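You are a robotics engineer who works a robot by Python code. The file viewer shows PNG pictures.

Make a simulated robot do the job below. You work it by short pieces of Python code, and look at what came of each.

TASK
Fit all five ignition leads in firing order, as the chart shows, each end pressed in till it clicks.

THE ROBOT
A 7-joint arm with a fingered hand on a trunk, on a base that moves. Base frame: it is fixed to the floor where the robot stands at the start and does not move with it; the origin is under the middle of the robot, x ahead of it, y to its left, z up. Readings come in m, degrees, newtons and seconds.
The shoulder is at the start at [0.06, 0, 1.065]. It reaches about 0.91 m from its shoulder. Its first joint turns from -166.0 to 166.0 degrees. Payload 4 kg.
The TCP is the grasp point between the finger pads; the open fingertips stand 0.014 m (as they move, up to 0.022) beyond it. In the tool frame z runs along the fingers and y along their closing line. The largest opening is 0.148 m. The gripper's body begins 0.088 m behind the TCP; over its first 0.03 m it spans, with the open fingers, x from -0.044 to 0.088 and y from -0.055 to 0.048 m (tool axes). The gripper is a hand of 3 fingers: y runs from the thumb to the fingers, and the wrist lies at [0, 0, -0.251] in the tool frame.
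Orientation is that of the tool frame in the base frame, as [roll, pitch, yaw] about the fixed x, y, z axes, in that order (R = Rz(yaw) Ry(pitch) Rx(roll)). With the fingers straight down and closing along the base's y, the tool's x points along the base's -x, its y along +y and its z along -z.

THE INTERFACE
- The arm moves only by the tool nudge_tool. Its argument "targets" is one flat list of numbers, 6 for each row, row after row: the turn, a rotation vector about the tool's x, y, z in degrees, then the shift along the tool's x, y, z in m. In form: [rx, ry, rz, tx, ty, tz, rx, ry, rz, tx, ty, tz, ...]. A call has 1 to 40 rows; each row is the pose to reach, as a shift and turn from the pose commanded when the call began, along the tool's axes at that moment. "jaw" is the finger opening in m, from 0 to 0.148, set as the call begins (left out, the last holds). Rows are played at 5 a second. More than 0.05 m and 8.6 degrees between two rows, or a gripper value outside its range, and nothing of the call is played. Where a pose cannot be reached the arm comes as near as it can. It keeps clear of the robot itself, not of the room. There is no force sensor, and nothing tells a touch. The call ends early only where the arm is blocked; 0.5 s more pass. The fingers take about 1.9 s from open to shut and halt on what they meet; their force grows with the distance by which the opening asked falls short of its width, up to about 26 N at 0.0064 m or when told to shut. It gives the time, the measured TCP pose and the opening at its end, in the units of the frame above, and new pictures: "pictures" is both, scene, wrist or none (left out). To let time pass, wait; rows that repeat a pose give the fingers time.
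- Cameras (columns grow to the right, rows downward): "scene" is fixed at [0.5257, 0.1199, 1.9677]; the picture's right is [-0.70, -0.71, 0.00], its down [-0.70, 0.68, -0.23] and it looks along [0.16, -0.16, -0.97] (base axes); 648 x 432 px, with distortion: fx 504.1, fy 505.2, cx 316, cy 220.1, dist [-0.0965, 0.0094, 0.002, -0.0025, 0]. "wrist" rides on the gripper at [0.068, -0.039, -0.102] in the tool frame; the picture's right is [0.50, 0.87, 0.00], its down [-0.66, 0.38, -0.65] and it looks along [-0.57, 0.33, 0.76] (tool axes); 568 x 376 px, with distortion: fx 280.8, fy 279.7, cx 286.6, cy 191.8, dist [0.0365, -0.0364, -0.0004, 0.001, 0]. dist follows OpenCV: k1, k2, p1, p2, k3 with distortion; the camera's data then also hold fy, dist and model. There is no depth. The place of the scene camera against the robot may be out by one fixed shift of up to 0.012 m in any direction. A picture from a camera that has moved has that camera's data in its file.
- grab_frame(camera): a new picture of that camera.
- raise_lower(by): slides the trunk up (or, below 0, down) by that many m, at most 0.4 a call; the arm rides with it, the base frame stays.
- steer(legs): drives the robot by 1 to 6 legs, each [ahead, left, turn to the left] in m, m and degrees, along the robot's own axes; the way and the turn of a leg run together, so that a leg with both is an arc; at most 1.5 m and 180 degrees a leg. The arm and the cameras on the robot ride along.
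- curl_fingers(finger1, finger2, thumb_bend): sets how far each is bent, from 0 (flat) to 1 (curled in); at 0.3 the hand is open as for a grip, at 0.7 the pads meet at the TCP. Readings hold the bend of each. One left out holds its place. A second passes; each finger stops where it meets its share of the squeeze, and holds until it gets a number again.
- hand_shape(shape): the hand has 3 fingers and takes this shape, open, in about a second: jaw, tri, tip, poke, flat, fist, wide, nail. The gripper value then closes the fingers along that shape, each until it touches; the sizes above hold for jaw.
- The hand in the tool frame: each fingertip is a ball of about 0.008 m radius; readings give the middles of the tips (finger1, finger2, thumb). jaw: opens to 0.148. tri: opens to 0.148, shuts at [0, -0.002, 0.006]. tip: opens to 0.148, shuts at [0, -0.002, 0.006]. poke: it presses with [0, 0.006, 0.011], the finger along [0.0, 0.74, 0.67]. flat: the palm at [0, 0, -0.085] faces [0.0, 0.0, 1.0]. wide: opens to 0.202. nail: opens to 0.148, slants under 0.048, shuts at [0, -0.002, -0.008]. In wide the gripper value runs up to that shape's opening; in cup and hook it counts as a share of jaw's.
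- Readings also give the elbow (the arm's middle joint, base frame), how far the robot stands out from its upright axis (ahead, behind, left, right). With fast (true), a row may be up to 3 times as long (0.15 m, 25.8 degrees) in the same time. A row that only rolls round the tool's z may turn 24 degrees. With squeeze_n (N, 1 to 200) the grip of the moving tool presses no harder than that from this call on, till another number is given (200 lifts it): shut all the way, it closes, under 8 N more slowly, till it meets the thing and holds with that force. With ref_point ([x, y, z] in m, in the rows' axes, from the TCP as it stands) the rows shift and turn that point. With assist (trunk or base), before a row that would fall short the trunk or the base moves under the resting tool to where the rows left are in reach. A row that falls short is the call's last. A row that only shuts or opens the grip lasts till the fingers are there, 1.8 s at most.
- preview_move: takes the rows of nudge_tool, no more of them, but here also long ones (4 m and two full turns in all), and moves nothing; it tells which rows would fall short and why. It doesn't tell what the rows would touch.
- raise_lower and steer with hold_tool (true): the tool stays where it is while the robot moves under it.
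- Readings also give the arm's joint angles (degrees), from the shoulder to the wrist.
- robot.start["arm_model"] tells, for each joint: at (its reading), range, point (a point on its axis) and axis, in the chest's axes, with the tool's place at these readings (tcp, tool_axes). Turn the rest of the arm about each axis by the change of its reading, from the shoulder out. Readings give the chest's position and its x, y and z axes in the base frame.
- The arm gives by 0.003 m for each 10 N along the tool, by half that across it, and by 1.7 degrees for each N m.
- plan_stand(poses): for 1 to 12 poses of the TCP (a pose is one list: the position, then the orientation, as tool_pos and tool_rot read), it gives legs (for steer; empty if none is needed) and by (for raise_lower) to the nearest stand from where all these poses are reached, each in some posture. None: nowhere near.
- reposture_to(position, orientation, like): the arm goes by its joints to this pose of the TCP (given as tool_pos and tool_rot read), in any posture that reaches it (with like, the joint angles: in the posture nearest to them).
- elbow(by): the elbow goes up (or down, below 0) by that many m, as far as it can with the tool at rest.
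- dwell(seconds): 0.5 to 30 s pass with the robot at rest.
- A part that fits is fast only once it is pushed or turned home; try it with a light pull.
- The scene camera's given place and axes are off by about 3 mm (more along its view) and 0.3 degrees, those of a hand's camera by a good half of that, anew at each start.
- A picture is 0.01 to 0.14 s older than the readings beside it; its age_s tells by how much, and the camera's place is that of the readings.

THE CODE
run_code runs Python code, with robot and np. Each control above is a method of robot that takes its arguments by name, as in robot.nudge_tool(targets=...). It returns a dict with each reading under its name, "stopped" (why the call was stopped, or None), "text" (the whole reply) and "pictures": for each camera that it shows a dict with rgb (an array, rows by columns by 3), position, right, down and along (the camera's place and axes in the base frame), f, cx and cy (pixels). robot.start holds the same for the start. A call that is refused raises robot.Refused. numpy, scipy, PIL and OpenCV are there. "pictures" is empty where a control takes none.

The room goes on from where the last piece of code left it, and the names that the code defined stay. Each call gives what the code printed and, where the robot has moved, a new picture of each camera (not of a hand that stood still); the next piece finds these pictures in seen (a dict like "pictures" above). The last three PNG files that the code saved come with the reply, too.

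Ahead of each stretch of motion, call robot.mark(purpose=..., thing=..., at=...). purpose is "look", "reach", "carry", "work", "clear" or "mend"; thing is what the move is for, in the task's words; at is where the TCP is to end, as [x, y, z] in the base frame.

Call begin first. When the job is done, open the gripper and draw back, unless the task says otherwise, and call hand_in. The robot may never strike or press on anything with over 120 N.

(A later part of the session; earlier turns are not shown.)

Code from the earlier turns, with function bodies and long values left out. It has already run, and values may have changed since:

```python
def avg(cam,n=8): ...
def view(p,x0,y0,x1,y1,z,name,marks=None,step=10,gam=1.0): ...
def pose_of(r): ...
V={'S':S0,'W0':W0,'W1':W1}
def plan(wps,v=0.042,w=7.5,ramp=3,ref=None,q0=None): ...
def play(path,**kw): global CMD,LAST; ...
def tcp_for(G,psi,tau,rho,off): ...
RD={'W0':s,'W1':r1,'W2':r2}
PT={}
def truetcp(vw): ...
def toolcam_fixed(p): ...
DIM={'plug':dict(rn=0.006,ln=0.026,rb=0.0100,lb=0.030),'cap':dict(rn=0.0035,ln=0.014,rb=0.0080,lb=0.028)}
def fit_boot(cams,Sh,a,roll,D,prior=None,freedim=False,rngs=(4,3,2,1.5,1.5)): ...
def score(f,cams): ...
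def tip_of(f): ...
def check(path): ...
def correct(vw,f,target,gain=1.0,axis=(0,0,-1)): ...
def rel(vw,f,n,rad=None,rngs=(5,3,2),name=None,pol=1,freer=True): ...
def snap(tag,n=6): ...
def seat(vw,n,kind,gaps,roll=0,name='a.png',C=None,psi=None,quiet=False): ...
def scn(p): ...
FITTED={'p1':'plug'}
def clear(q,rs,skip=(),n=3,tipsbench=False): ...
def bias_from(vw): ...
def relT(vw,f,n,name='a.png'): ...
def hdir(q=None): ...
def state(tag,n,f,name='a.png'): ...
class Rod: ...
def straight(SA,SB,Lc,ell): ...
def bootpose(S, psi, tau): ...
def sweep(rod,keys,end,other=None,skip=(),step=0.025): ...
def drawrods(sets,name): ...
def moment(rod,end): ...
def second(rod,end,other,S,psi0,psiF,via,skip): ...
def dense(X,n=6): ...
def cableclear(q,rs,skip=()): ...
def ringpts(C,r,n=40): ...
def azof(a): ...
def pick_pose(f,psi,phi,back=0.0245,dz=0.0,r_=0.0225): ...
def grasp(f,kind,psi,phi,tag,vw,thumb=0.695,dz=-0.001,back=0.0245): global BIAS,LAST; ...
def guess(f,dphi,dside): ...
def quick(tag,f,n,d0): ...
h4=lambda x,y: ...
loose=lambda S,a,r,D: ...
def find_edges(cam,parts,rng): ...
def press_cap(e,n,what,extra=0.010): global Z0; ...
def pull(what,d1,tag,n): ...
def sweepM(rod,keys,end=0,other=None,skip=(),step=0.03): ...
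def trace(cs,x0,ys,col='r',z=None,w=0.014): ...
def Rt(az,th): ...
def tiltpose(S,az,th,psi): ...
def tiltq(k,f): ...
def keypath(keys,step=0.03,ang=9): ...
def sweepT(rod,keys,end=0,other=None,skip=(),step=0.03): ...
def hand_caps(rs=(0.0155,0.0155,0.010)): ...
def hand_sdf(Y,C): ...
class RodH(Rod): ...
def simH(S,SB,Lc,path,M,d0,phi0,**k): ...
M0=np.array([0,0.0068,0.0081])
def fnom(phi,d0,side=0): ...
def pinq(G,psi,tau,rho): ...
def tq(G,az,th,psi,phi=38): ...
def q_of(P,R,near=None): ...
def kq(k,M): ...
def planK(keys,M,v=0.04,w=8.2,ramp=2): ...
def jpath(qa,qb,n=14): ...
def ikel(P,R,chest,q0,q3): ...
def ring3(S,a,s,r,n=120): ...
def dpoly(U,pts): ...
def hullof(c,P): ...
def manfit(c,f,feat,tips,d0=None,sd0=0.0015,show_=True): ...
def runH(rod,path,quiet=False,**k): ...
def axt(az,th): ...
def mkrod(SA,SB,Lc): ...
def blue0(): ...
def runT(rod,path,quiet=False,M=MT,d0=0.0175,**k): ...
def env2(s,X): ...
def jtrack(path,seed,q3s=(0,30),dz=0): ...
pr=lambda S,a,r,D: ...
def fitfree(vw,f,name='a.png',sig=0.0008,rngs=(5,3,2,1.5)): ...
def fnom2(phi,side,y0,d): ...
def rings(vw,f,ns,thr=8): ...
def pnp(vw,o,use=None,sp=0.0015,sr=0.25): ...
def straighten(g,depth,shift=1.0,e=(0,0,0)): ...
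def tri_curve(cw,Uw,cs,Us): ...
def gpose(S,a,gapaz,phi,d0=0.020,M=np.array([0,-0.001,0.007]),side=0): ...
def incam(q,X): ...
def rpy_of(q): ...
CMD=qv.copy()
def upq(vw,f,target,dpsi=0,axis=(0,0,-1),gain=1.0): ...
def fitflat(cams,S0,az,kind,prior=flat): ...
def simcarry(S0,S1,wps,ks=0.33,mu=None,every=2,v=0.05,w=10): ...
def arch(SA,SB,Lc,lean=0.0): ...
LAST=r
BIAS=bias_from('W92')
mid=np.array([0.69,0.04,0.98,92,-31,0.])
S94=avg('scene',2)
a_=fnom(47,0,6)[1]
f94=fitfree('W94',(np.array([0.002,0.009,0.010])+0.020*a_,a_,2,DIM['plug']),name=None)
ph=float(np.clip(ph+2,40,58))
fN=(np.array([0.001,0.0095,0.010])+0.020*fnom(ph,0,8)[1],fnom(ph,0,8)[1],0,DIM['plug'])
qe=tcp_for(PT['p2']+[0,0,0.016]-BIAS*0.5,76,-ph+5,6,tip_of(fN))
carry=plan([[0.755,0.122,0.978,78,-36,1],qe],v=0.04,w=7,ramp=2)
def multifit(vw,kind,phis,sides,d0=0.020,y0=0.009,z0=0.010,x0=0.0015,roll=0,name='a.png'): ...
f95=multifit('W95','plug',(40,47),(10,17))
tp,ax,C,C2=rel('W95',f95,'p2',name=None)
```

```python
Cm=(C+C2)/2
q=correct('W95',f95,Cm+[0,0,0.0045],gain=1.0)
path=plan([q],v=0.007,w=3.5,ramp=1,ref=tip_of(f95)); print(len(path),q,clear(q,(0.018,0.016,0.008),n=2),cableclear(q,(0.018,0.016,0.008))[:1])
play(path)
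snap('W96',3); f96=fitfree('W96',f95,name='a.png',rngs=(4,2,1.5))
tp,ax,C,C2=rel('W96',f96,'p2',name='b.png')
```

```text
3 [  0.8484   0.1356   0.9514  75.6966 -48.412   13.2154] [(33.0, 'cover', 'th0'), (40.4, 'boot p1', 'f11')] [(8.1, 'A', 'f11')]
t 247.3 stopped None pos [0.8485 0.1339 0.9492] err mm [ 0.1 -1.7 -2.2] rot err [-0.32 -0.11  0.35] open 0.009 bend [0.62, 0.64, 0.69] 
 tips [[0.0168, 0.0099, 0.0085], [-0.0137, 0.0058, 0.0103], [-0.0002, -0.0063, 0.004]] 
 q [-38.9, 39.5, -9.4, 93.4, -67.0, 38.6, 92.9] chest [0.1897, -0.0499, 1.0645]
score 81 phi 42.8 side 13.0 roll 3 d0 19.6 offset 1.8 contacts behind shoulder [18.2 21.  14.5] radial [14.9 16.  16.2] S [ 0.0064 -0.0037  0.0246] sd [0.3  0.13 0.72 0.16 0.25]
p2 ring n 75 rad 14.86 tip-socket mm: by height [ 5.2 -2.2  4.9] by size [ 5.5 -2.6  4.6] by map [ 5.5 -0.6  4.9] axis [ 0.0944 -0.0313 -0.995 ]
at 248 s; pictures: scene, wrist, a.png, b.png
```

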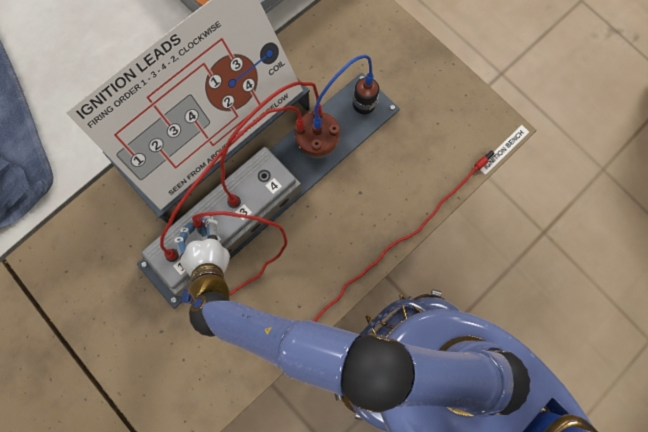

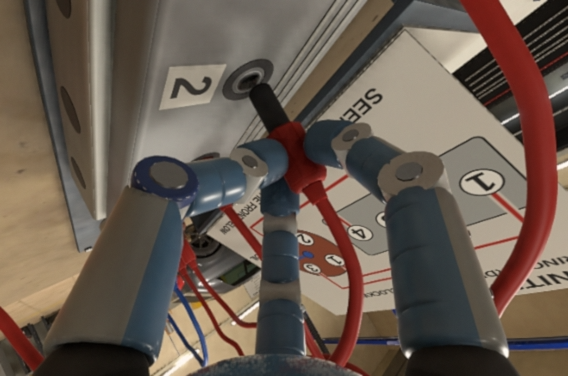

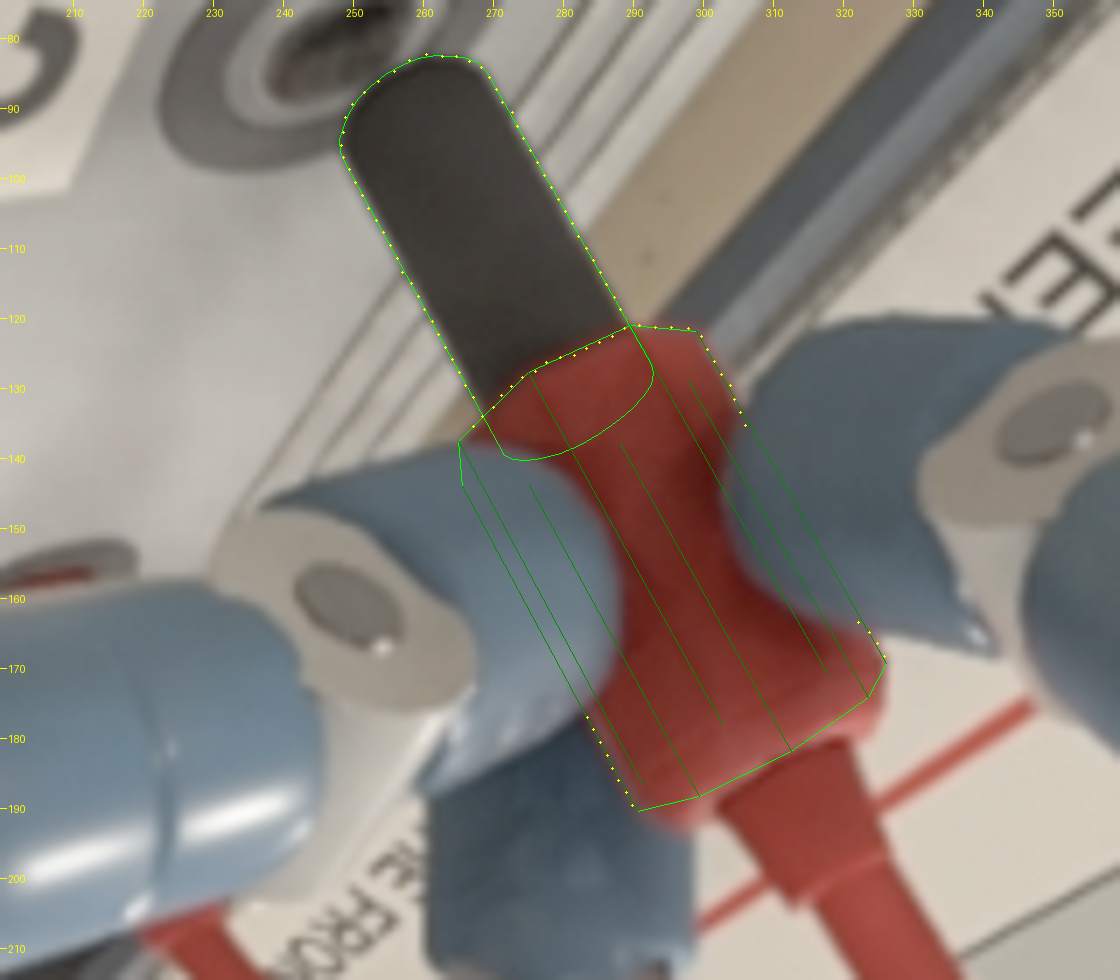

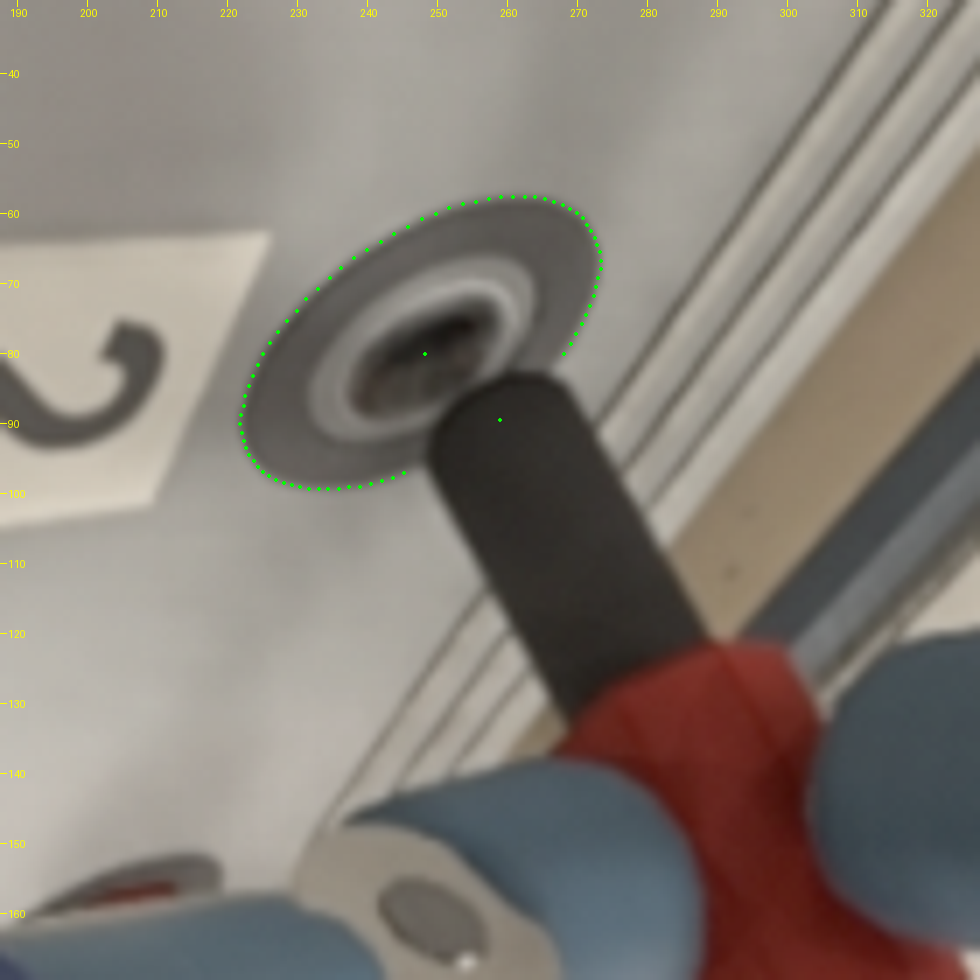

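```python
e=tp-(C+C2)/2; Q0=CMD.copy(); Q0[:3]-=e
rows=[Q0+np.r_[np.array(d)/1000,0,0,0] for d in ((1.5,-0.7,3.5),(0,0,1.5),(0,0,-1.5),(1.0,-0.3,-5.5),(2.8,-1.0,-10.5),(4.2,-1.4,-15.5))]
robot.mark(purpose='work',thing='lead 2, plug end',at=list(rows[-1][:3]))
play(rows)
snap('W97',4); gap,fs,Cw=seat('W97','p2','plug',(0.012,0.015,0.02),name='a.png')
view(V['W97'],200,60,360,215,7,'b.png',gam=0.6)
```

```text
t 249.0 stopped None pos [0.846  0.1341 0.932 ] err mm [-1.3 -2.6  0.9] rot err [-0.25 -0.23  0.07] open 0.0087 bend [0.62, 0.64, 0.7] 
 tips [[0.0168, 0.0116, 0.0096], [-0.0141, 0.0079, 0.0109], [-0.0001, -0.0042, 0.0035]] 
 q [-40.0, 41.4, -10.5, 94.0, -68.9, 37.4, 96.6] chest [0.1886, -0.0507, 1.0646]
W97 gap mm 15.8 axis [-0.0278  0.0581 -0.9979] off [ 0.1 -0.2] score 49.9 pinch-mouth [-3.1  0.7 36. ] C-map [ 0.4 -0.6  0. ] lag [-1.1 -2.   1.6]
at 249 s; pictures: scene, wrist, a.png, b.png
```

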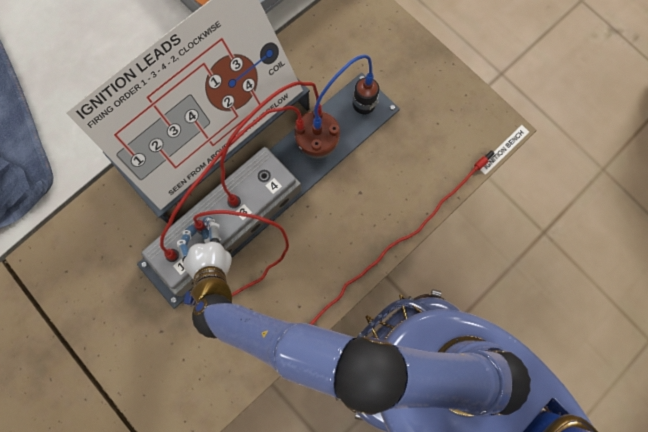

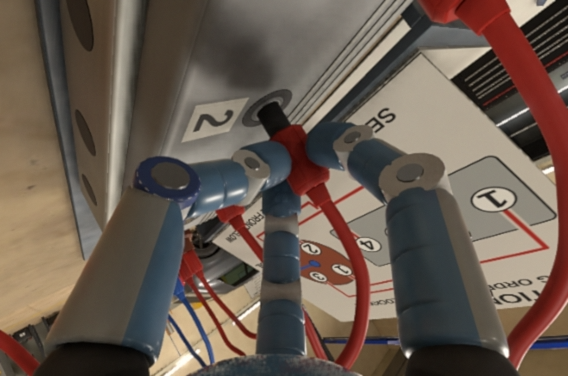

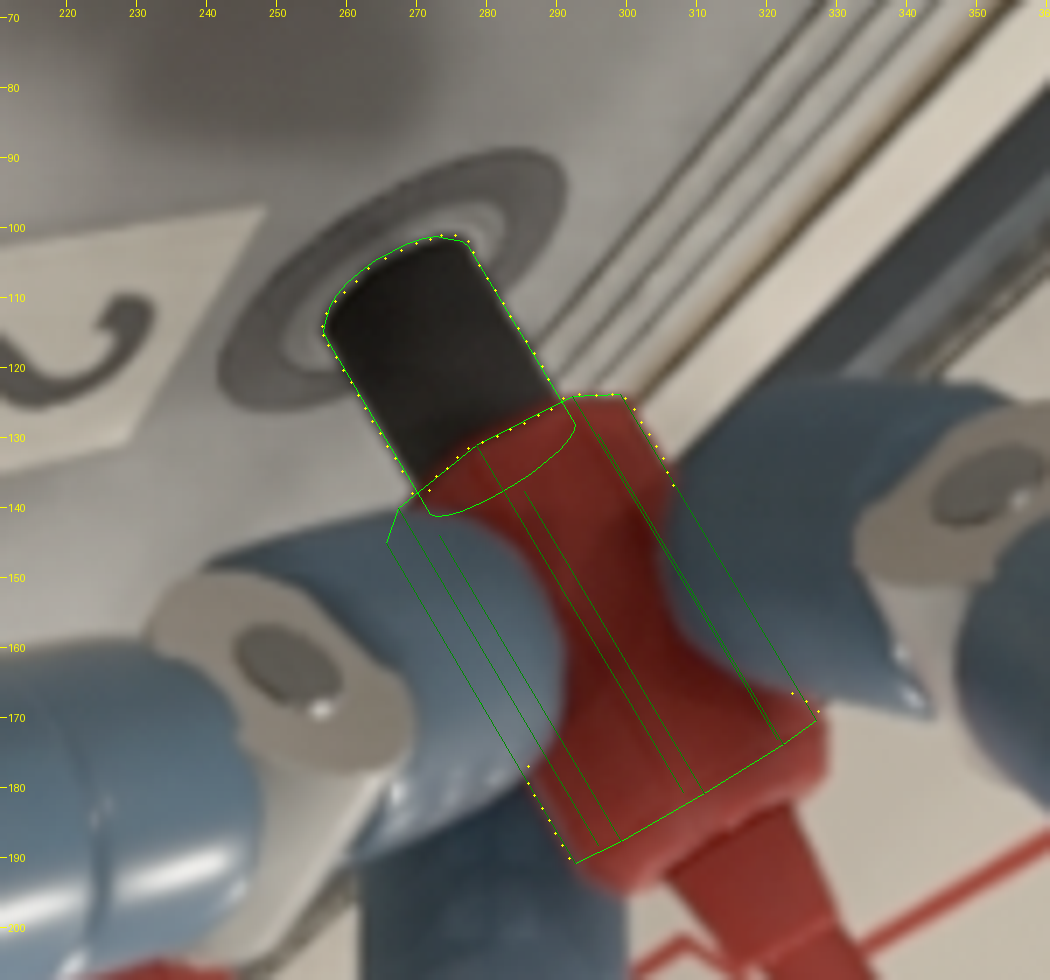

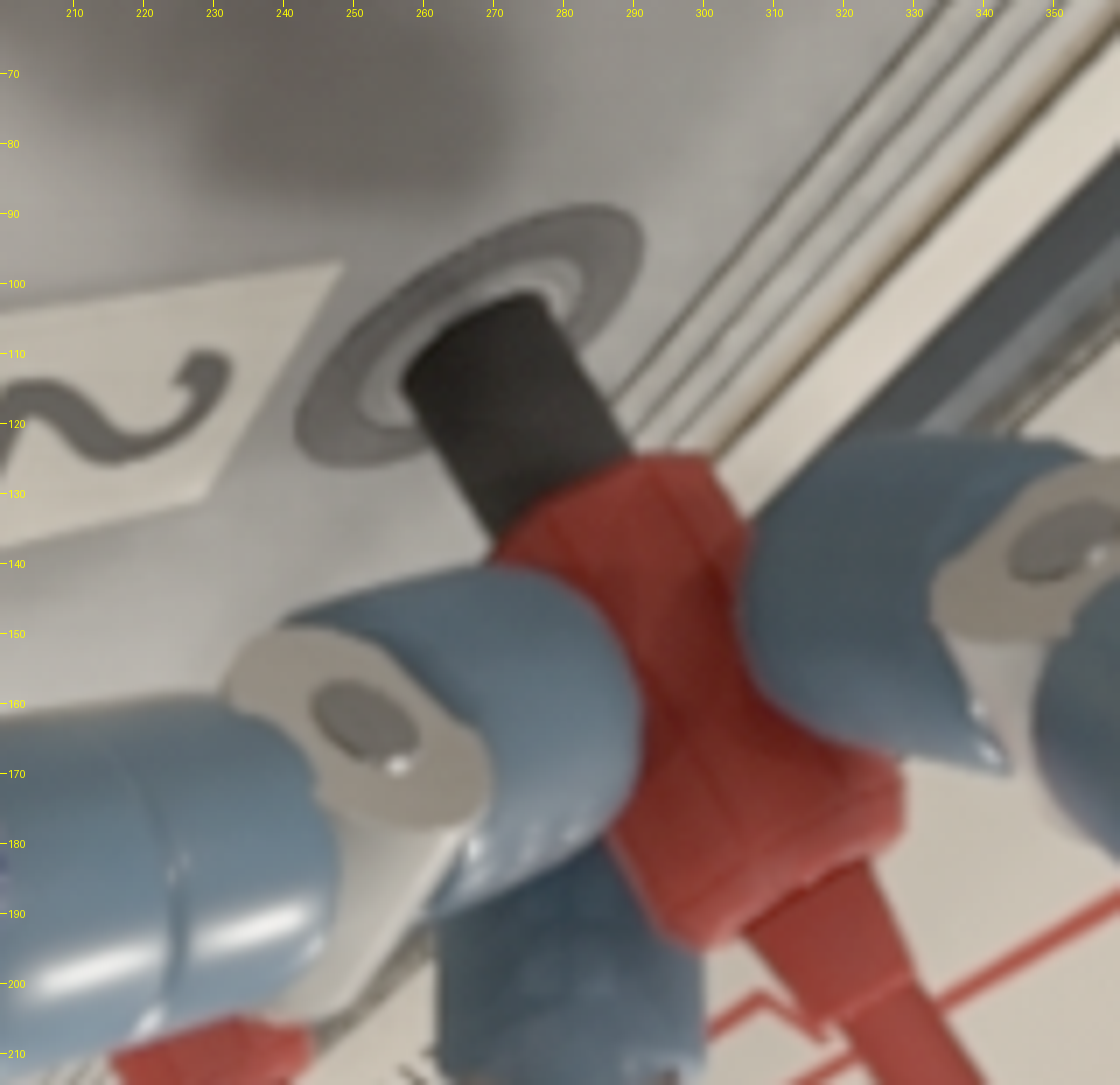

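```python
Sb,ab=fs[0],fs[1]; print(Sb,ab)
for gapaz in (-20,-10,0):
    for phi in (20,25,30):
        q=gpose(Sb,np.array([0,0,-1.]),gapaz,phi,d0=0.020); q2=q.copy(); q2[2]-=0.018
        print(gapaz,phi,np.round(q,3),cableclear(q,(0.024,)*3)[:2],'|',clear(q2,(0.016,)*3,n=1),cableclear(q2,(0.016,)*3)[:1])
```

```text
[0.8639 0.1307 0.9127] [-0.0278  0.0581 -0.9979]
-20 20 [  0.863   0.131   0.94   70.    -20.     -0.   ] [(-9.3, 'A', 'palm'), (26.0, 'C', 'f21')] | [(4.2, 'cover', 'th0')] [(-3.8, 'A', 'palm')]
-20 25 [  0.862   0.131   0.94   70.    -25.     -0.   ] [(-1.4, 'A', 'palm'), (28.3, 'C', 'f21')] | [(2.8, 'cover', 'th0')] [(4.8, 'A', 'palm')]
-20 30 [  0.861   0.132   0.939  70.    -30.     -0.   ] [(4.6, 'A', 'f12'), (31.0, 'C', 'f21')] | [(1.5, 'cover', 'th0')] [(11.6, 'A', 'palm')]
-10 20 [  0.862   0.131   0.94   80.    -20.     -0.   ] [(-4.0, 'A', 'palm'), (25.6, 'C', 'f21')] | [(4.2, 'cover', 'th0')] [(2.1, 'A', 'palm')]
-10 25 [  0.862   0.131   0.94   80.    -25.     -0.   ] [(4.8, 'A', 'palm'), (26.2, 'C', 'f21')] | [(2.8, 'cover', 'th0')] [(10.9, 'A', 'palm')]
-10 30 [  0.861   0.131   0.939  80.    -30.     -0.   ] [(8.7, 'A', 'f12'), (27.4, 'C', 'f21')] | [(1.5, 'cover', 'th0')] [(18.7, 'A', 'palm')]
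0 20 [  0.862   0.131   0.94   90.    -20.     -0.   ] [(1.1, 'A', 'palm'), (28.1, 'C', 'f21')] | [(4.2, 'cover', 'th0')] [(7.4, 'A', 'palm')]
0 25 [  0.862   0.131   0.94   90.    -25.     -0.   ] [(9.8, 'A', 'f12'), (27.0, 'C', 'f21')] | [(2.8, 'cover', 'th0')] [(16.7, 'A', 'palm')]
0 30 [  0.861   0.131   0.939  90.    -30.     -0.   ] [(12.2, 'A', 'f12'), (26.4, 'C', 'f21')] | [(1.5, 'cover', 'th0')] [(23.7, 'A', 'f12')]
at 249 s; pictures: none, as the robot has not moved
```

```python
qt=gpose(Sb-np.array([0,-0.0012,-0.0015]),np.array([-0.015,0.03,-1.]),-3,24,d0=0.020); print(qt)
a=CMD.copy(); a[2]+=0.0025
path=[a,a]+list(plan([qt],q0=a,v=0.01,w=6,ramp=2,ref=M0)); check(path)
robot.mark(purpose='work',thing='lead 2, plug end',at=list(qt[:3]))
play(path,jaw=0.033)
snap('W98',4); gap,fs,Cw=seat('W98','p2','plug',(0.011,0.0135,0.016),name='a.png',psi=76)
P=truetcp('W98'); R=pose_of(LAST)[1]; print('shoulder in tool',np.round(R.T@(fs[0]-P)*1000,1),R.T@fs[1])
```

```text
[  0.8624   0.1312   0.9411  87.     -23.0401  -1.672 ]
9 every row is in reach
t 251.7 stopped None pos [0.8629 0.1304 0.9383] err mm [ 0.5 -0.8 -2.8] rot err [-0.07 -0.06  0.1 ] open 0.033 bend [0.61, 0.61, 0.61] 
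 tips [[0.0226, 0.0129, 0.0061], [-0.021, 0.0117, 0.0055], [0.0, -0.0236, 0.006]] 
 q [-6.5, 41.9, 20.4, 79.2, -31.5, 42.2, 42.8] chest [0.189, -0.0505, 1.0644]
W98 gap mm 18.8 axis [ 0.0263  0.0419 -0.9988] off [-0.5 -0.1] score 61.3 pinch-mouth [12.9 -1.9 42.9] C-map [0.6 0.  0. ] lag [ 0.4 -0.9 -0.7]
shoulder in tool [  0.5 -10.   22.5] [ 0.0152 -0.37    0.9289]
at 252 s; pictures: scene, wrist, a.png
```

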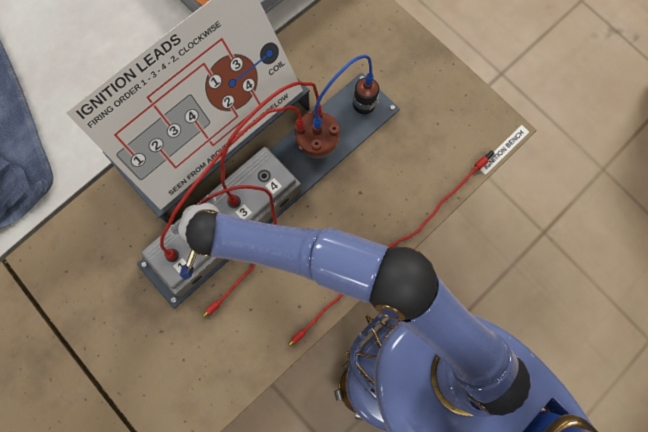

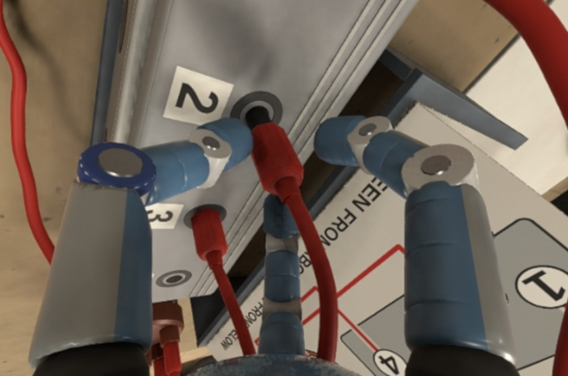

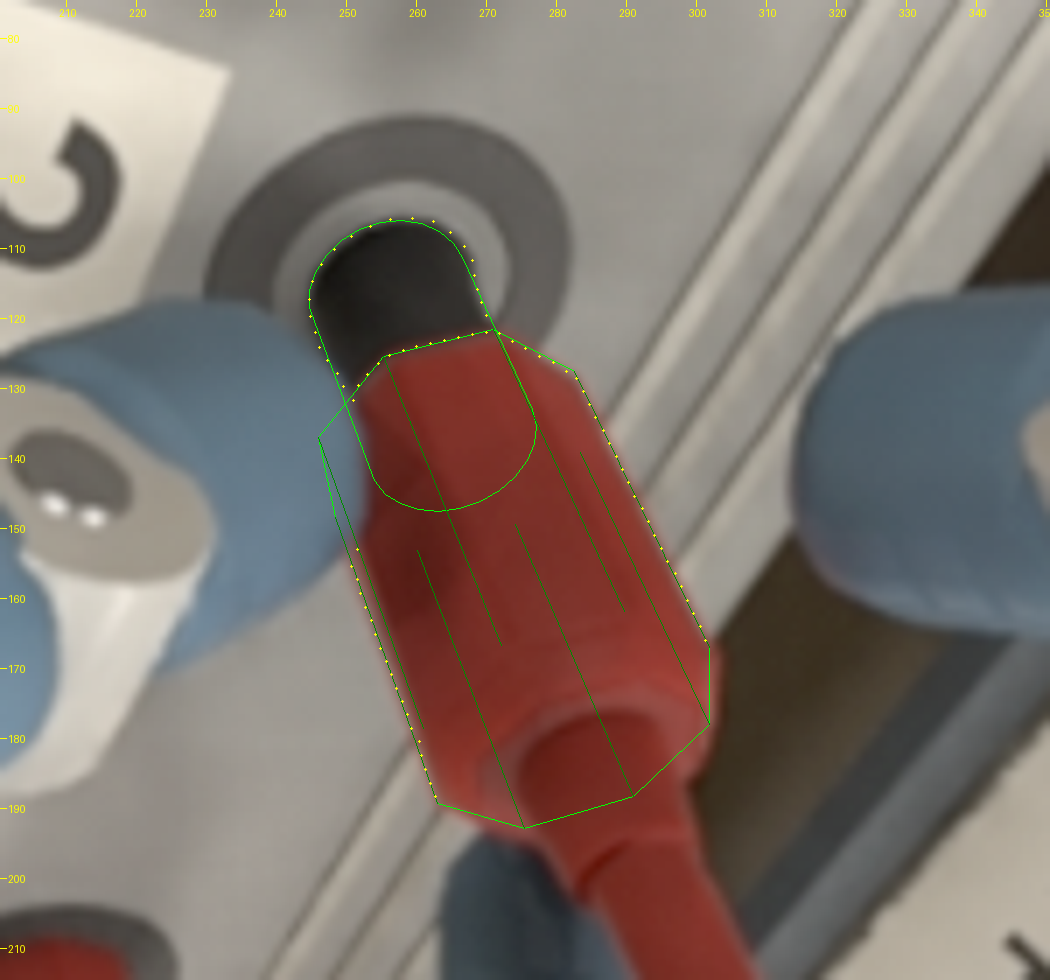

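```python
q=CMD.copy(); q[:3]+=-hdir()*0.0012+[0,0,0.0012]
play([q,q],jaw=0.0)
snap('W99',4); gap,fs,Cw=seat('W99','p2','plug',(0.016,0.019),name='a.png',psi=76)
P=truetcp('W99'); R=pose_of(LAST)[1]; t=np.array(LAST['fingertips']); Sx=R.T@(fs[0]-P); ax=R.T@fs[1]; print('shoulder in tool',np.round(Sx*1000,1),ax,'contacts behind',np.round((Sx-t)@ax*1000,1))
```

```text
t 253.5 stopped None pos [0.8612 0.1295 0.9409] err mm [ 0.  -1.8 -1.4] rot err [-0.08 -0.16 -0.  ] open 0.0173 bend [0.65, 0.65, 0.65] 
 tips [[0.0151, 0.0083, 0.0063], [-0.0154, 0.0086, 0.007], [-0.0001, -0.0188, 0.0065]] 
 q [-6.4, 41.5, 20.4, 79.7, -31.5, 42.1, 42.9] chest [0.1891, -0.0506, 1.0644]
W99 gap mm 17.8 axis [-0.0064  0.0684 -0.9976] off [-0.4  0.3] score 46.2 pinch-mouth [ 8.4 -3.5 41.4] C-map [-0.8  0.9  0. ] lag [-1.1 -0.9 -1.1]
shoulder in tool [ 1.3 -8.9 25. ] [ 0.0401 -0.4027  0.9144] contacts behind [23.5 24.2 13. ]
at 254 s; pictures: scene, wrist, a.png
```

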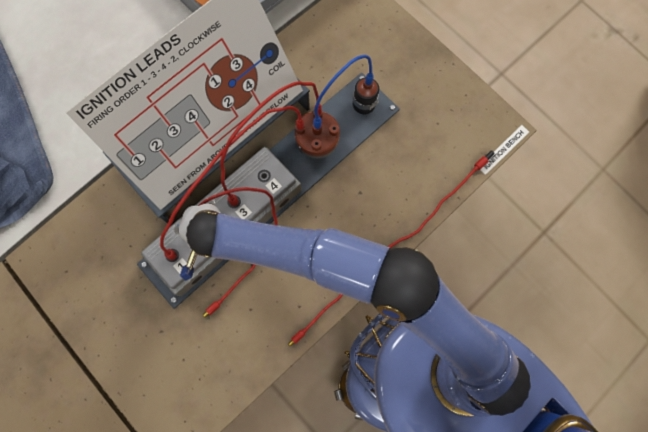

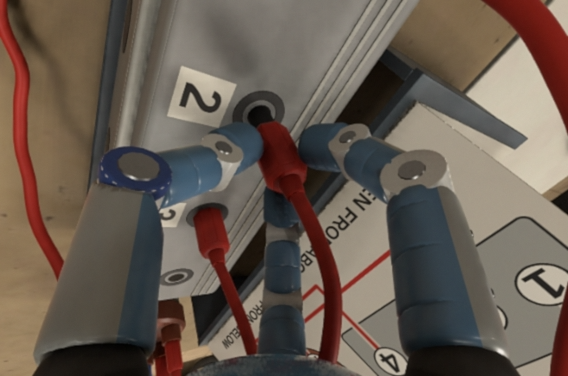

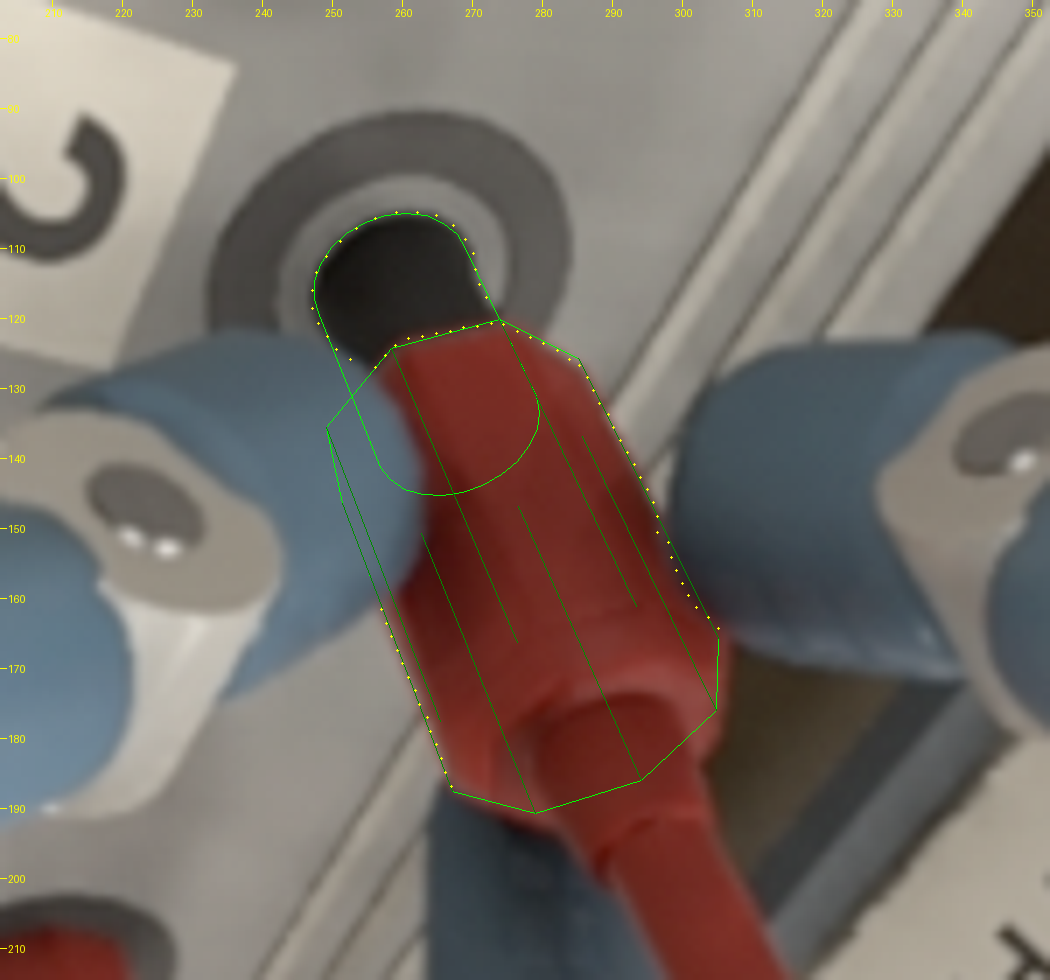

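```python
Z0=CMD.copy(); Z0[:3]+=[0.0,0.0022,0]; Z0[5]+=3.0
mix=lambda t,d,l:np.r_[(CMD*(1-t)+Z0*t)[:3]-hdir()*l+[0,0,-d],(CMD*(1-t)+Z0*t)[3:]]
rows=[mix(0.5,0.001,0),mix(1,0.004,0),mix(1,0.008,0),mix(1,0.013,0.0003),mix(1,0.018,0.0007),mix(1,0.023,0.0011),mix(1,0.0275,0.0014)]
robot.mark(purpose='work',thing='lead 2, plug end',at=list(Z0[:3]+[0,0,-0.0178]))
play(rows)
snap('W100',4); gap,fs,Cw=seat('W100','p2','plug',(0.001,0.005,0.010),name='a.png',psi=76,C=PT['p2'])
view(V['W100'],200,75,360,215,7,'b.png',gam=0.6)
```

```text
t 255.4 stopped None pos [0.8584 0.1328 0.9193] err mm [-1.4 -0.8  4.5] rot err [-0.08 -0.16  0.2 ] open 0.0177 bend [0.67, 0.66, 0.65] 
 tips [[0.011, 0.0079, 0.0047], [-0.0123, 0.0096, 0.0057], [0.0006, -0.0138, 0.0037]] 
 q [-9.8, 43.6, 17.5, 79.1, -34.2, 42.1, 45.5] chest [0.1896, -0.0515, 1.0653]
W100 gap mm -1.6 axis [ 0.0263  0.0705 -0.9972] off [ 0.2 -0. ] score 25.7 pinch-mouth [ 6.2 -0.  22. ] C-map [0. 0. 0.] lag [-0.7  0.   5.5]
at 256 s; pictures: scene, wrist, a.png, b.png
```

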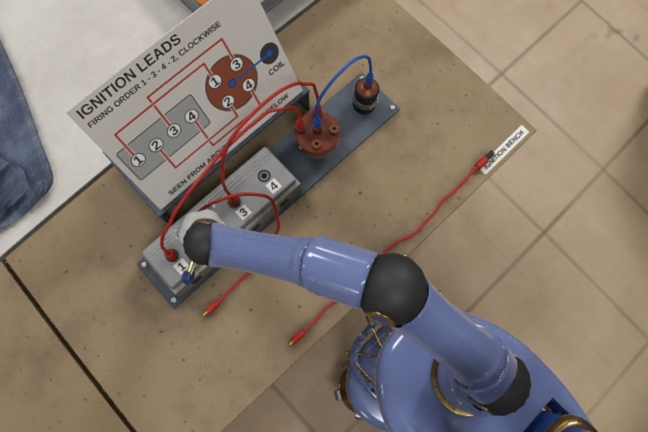

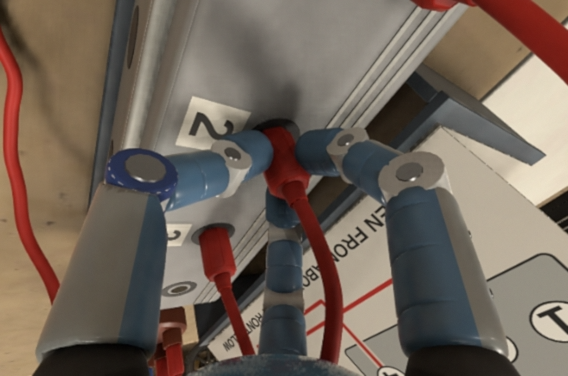

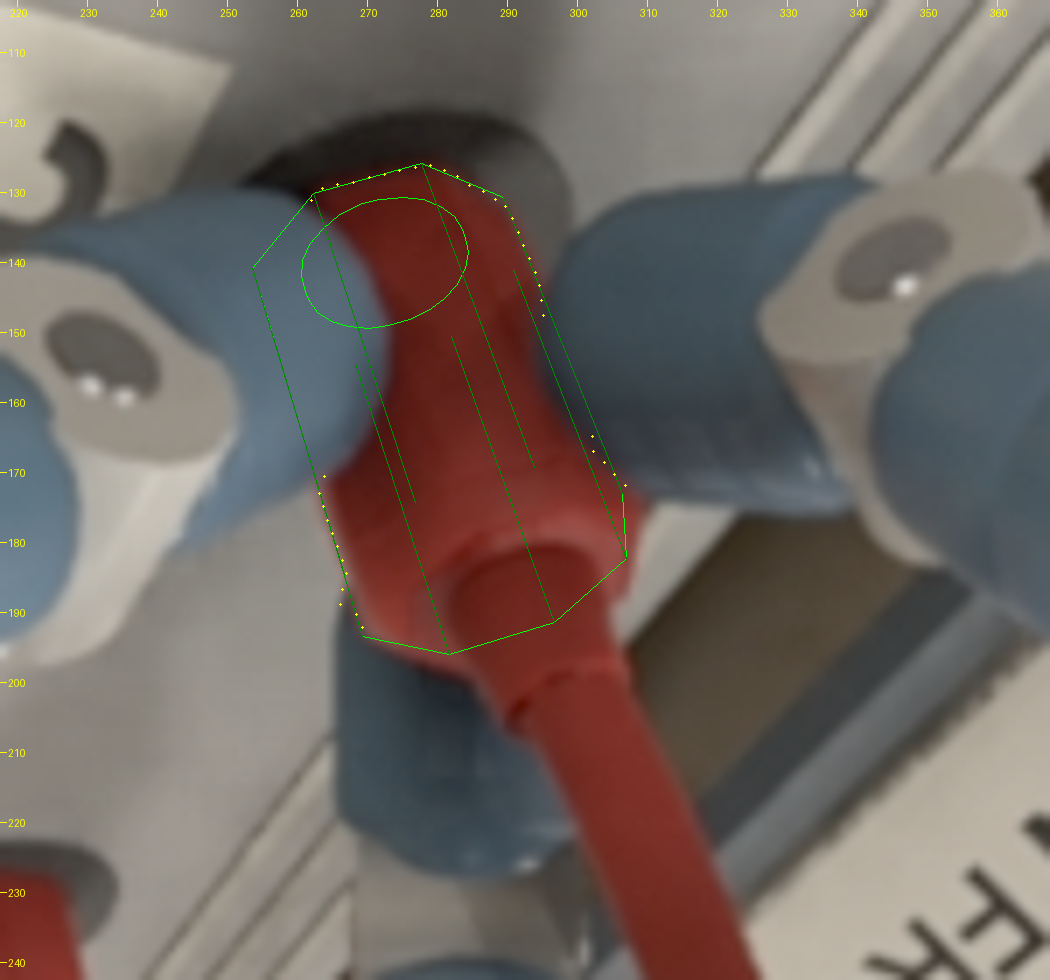

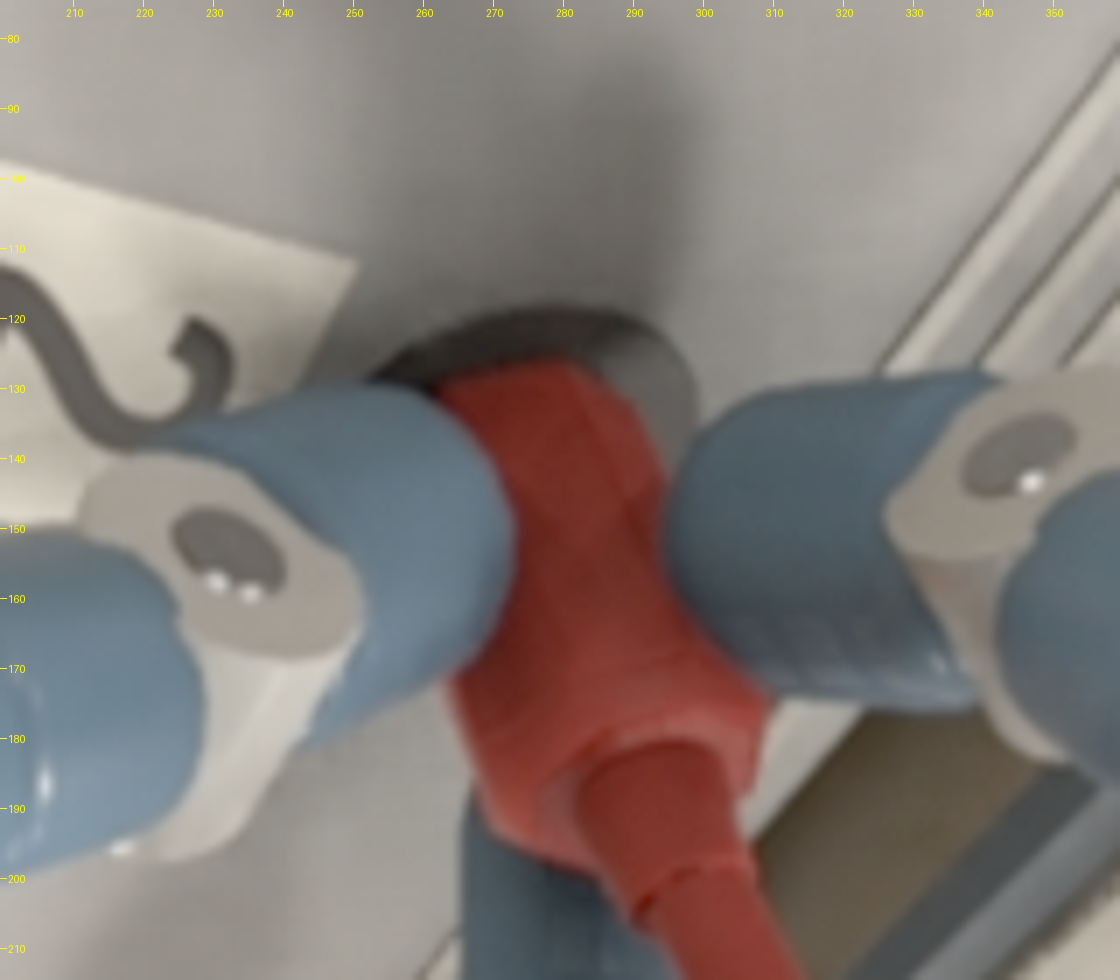

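```python
robot.mark(purpose='work',thing='lead 2, plug end',at=list(Z0[:3]+[0,0,-0.0165]))
play([Z0+np.r_[-hdir()*l+[0,0,-d],0,0,0] for d,l in((0.023,0.001),(0.019,0.0004),(0.016,0))])
snap('W101',4); gap,fs,Cw=seat('W101','p2','plug',(0.001,0.005,0.010),name='a.png',psi=76,C=PT['p2'])
S101=avg('scene',8); cs=scn(S101); view(S101,140,150,340,350,5,'b.png',step=10)
```

```text
t 256.6 stopped None pos [0.8609 0.1323 0.9219] err mm [-0.3 -1.2 -4.4] rot err [-0.14  0.55  0.09] open 0.0177 bend [0.67, 0.66, 0.65] 
 tips [[0.0128, 0.0069, 0.0053], [-0.0136, 0.008, 0.0058], [-0.0002, -0.0147, 0.0048]] 
 q [-9.6, 43.7, 17.9, 78.4, -33.6, 43.3, 44.7] chest [0.1896, -0.0508, 1.064]
W101 gap mm -0.7 axis [-0.0172  0.1151 -0.9932] off [ 0.  -0.1] score 28.6 pinch-mouth [ 6.7 -1.3 22.1] C-map [0. 0. 0.] lag [-0.5 -1.5 -4.9]
at 257 s; pictures: scene, wrist, a.png, b.png
```

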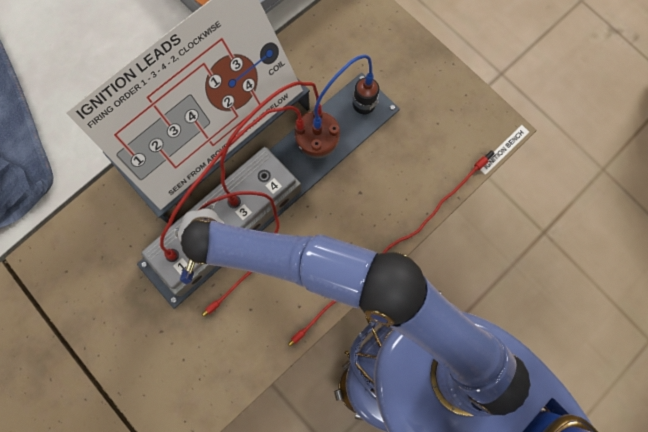

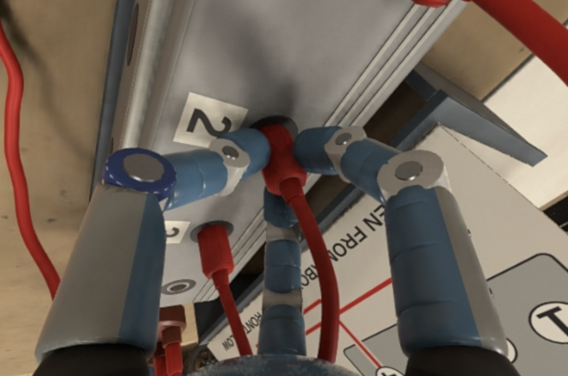

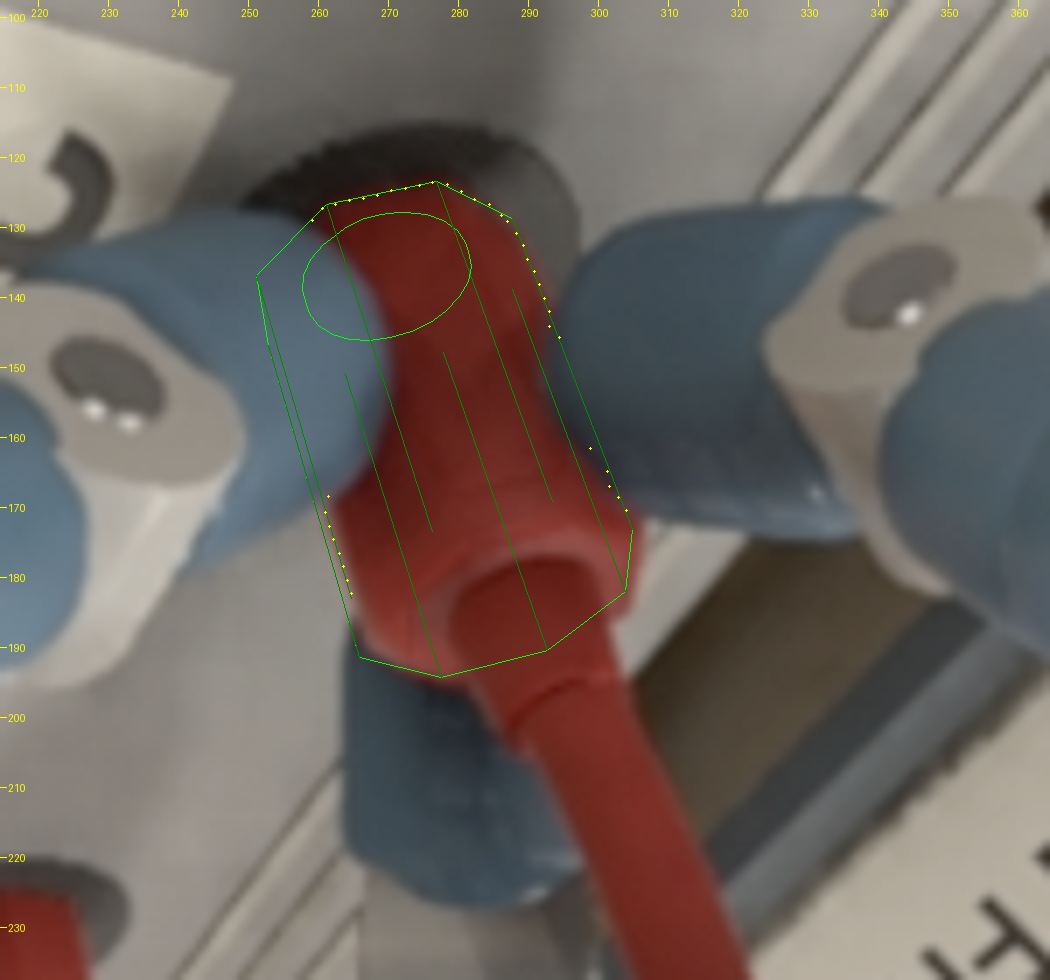

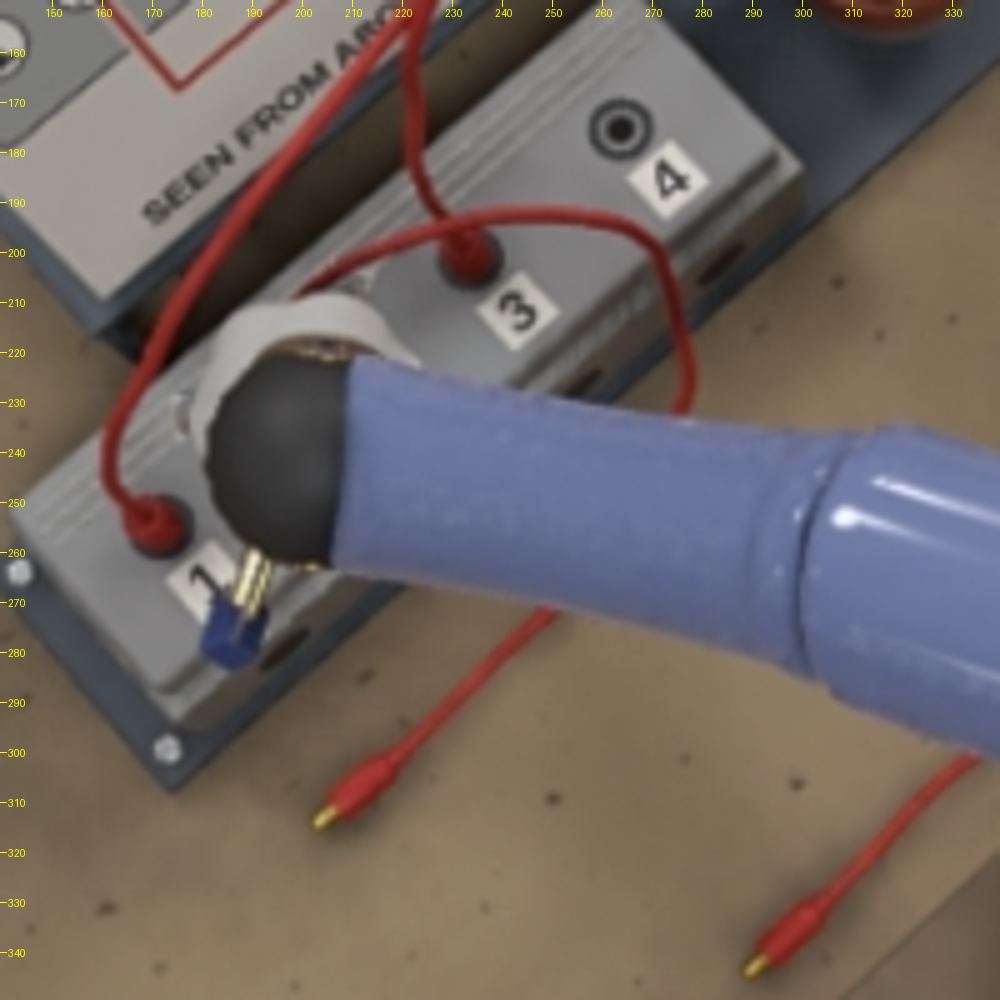

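```python
FITTED['p2']='plug'
a=CMD.copy(); a[2]-=0.003
b=a.copy(); b[2]+=0.002
c_=b.copy(); c_[:3]+=[-0.004,0,0.013]
d=c_.copy(); d[:3]+=[-0.035,0.004,0.012]
e_=np.array([0.765,0.19,0.945,66,-10,0.])
path=[a,b]+list(plan([c_,d,e_],v=0.026,w=6,ramp=2,q0=b))
for q in path: print(np.round(q,3),clear(q,(0.024,)*3,n=1,skip=('boot p2',)),cableclear(q,(0.024,)*3)[0])
check(path)
robot.mark(purpose='clear',thing='lead 2, plug end',at=list(e_[:3]))
play(path,jaw=0.033)
snap('W102',5); S102=avg('scene',8); cs=scn(S102); view(S102,140,150,340,350,5,'b.png',step=10); view(V['W102'],0,0,568,376,2,'a.png',step=20,gam=0.7)
```

```text
[  0.861   0.133   0.923  87.    -23.04    1.328] [(1.9, 'cover', 'th0')] (10.0, 'A', 'palm')
[  0.861   0.133   0.925  87.    -23.04    1.328] [(3.9, 'cover', 'th0')] (9.2, 'A', 'palm')
[  0.858   0.133   0.937  87.    -23.04    1.328] [(15.7, 'cover', 'th0')] (8.1, 'A', 'f12')
[  0.837   0.135   0.948  87.    -23.04    1.328] [(26.6, 'cover', 'th0')] (11.1, 'A', 'f11')
[  0.813   0.14    0.95   86.609 -22.797   1.303] [(32.8, 'cover', 'th0')] (27.7, 'A', 'f11')
[  0.792   0.151   0.95   82.751 -20.402   1.059] [(42.2, 'cover', 'f10')] (41.0, 'A', 'f11')
[  0.78    0.163   0.949  77.979 -17.439   0.758] [(42.3, 'cover', 'f10')] (46.8, 'A', 'f11')
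[  0.772   0.174   0.948  73.196 -14.468   0.455] [(42.7, 'cover', 'f10')] (49.2, 'A', 'f11')
[  0.767   0.185   0.946  68.402 -11.491   0.152] [(42.4, 'cover', 'f10')] (49.8, 'A', 'f11')
[  0.765   0.19    0.945  66.    -10.      0.   ] [(42.0, 'cover', 'f10')] (49.6, 'A', 'f11')
10 every row is in reach
t 259.1 stopped None pos [0.7641 0.1893 0.9433] err mm [-0.9 -0.7 -1.7] rot err [-0.01  0.22  0.1 ] open 0.0322 bend [0.61, 0.61, 0.61] 
 tips [[0.0217, 0.0129, 0.0062], [-0.0202, 0.0122, 0.0064], [-0.0002, -0.0246, 0.0058]] 
 q [-16.4, 39.5, 19.1, 79.0, -23.5, 59.4, 66.2] chest [0.1891, -0.051, 1.0636]
at 259 s; pictures: scene, wrist, b.png, a.png
```

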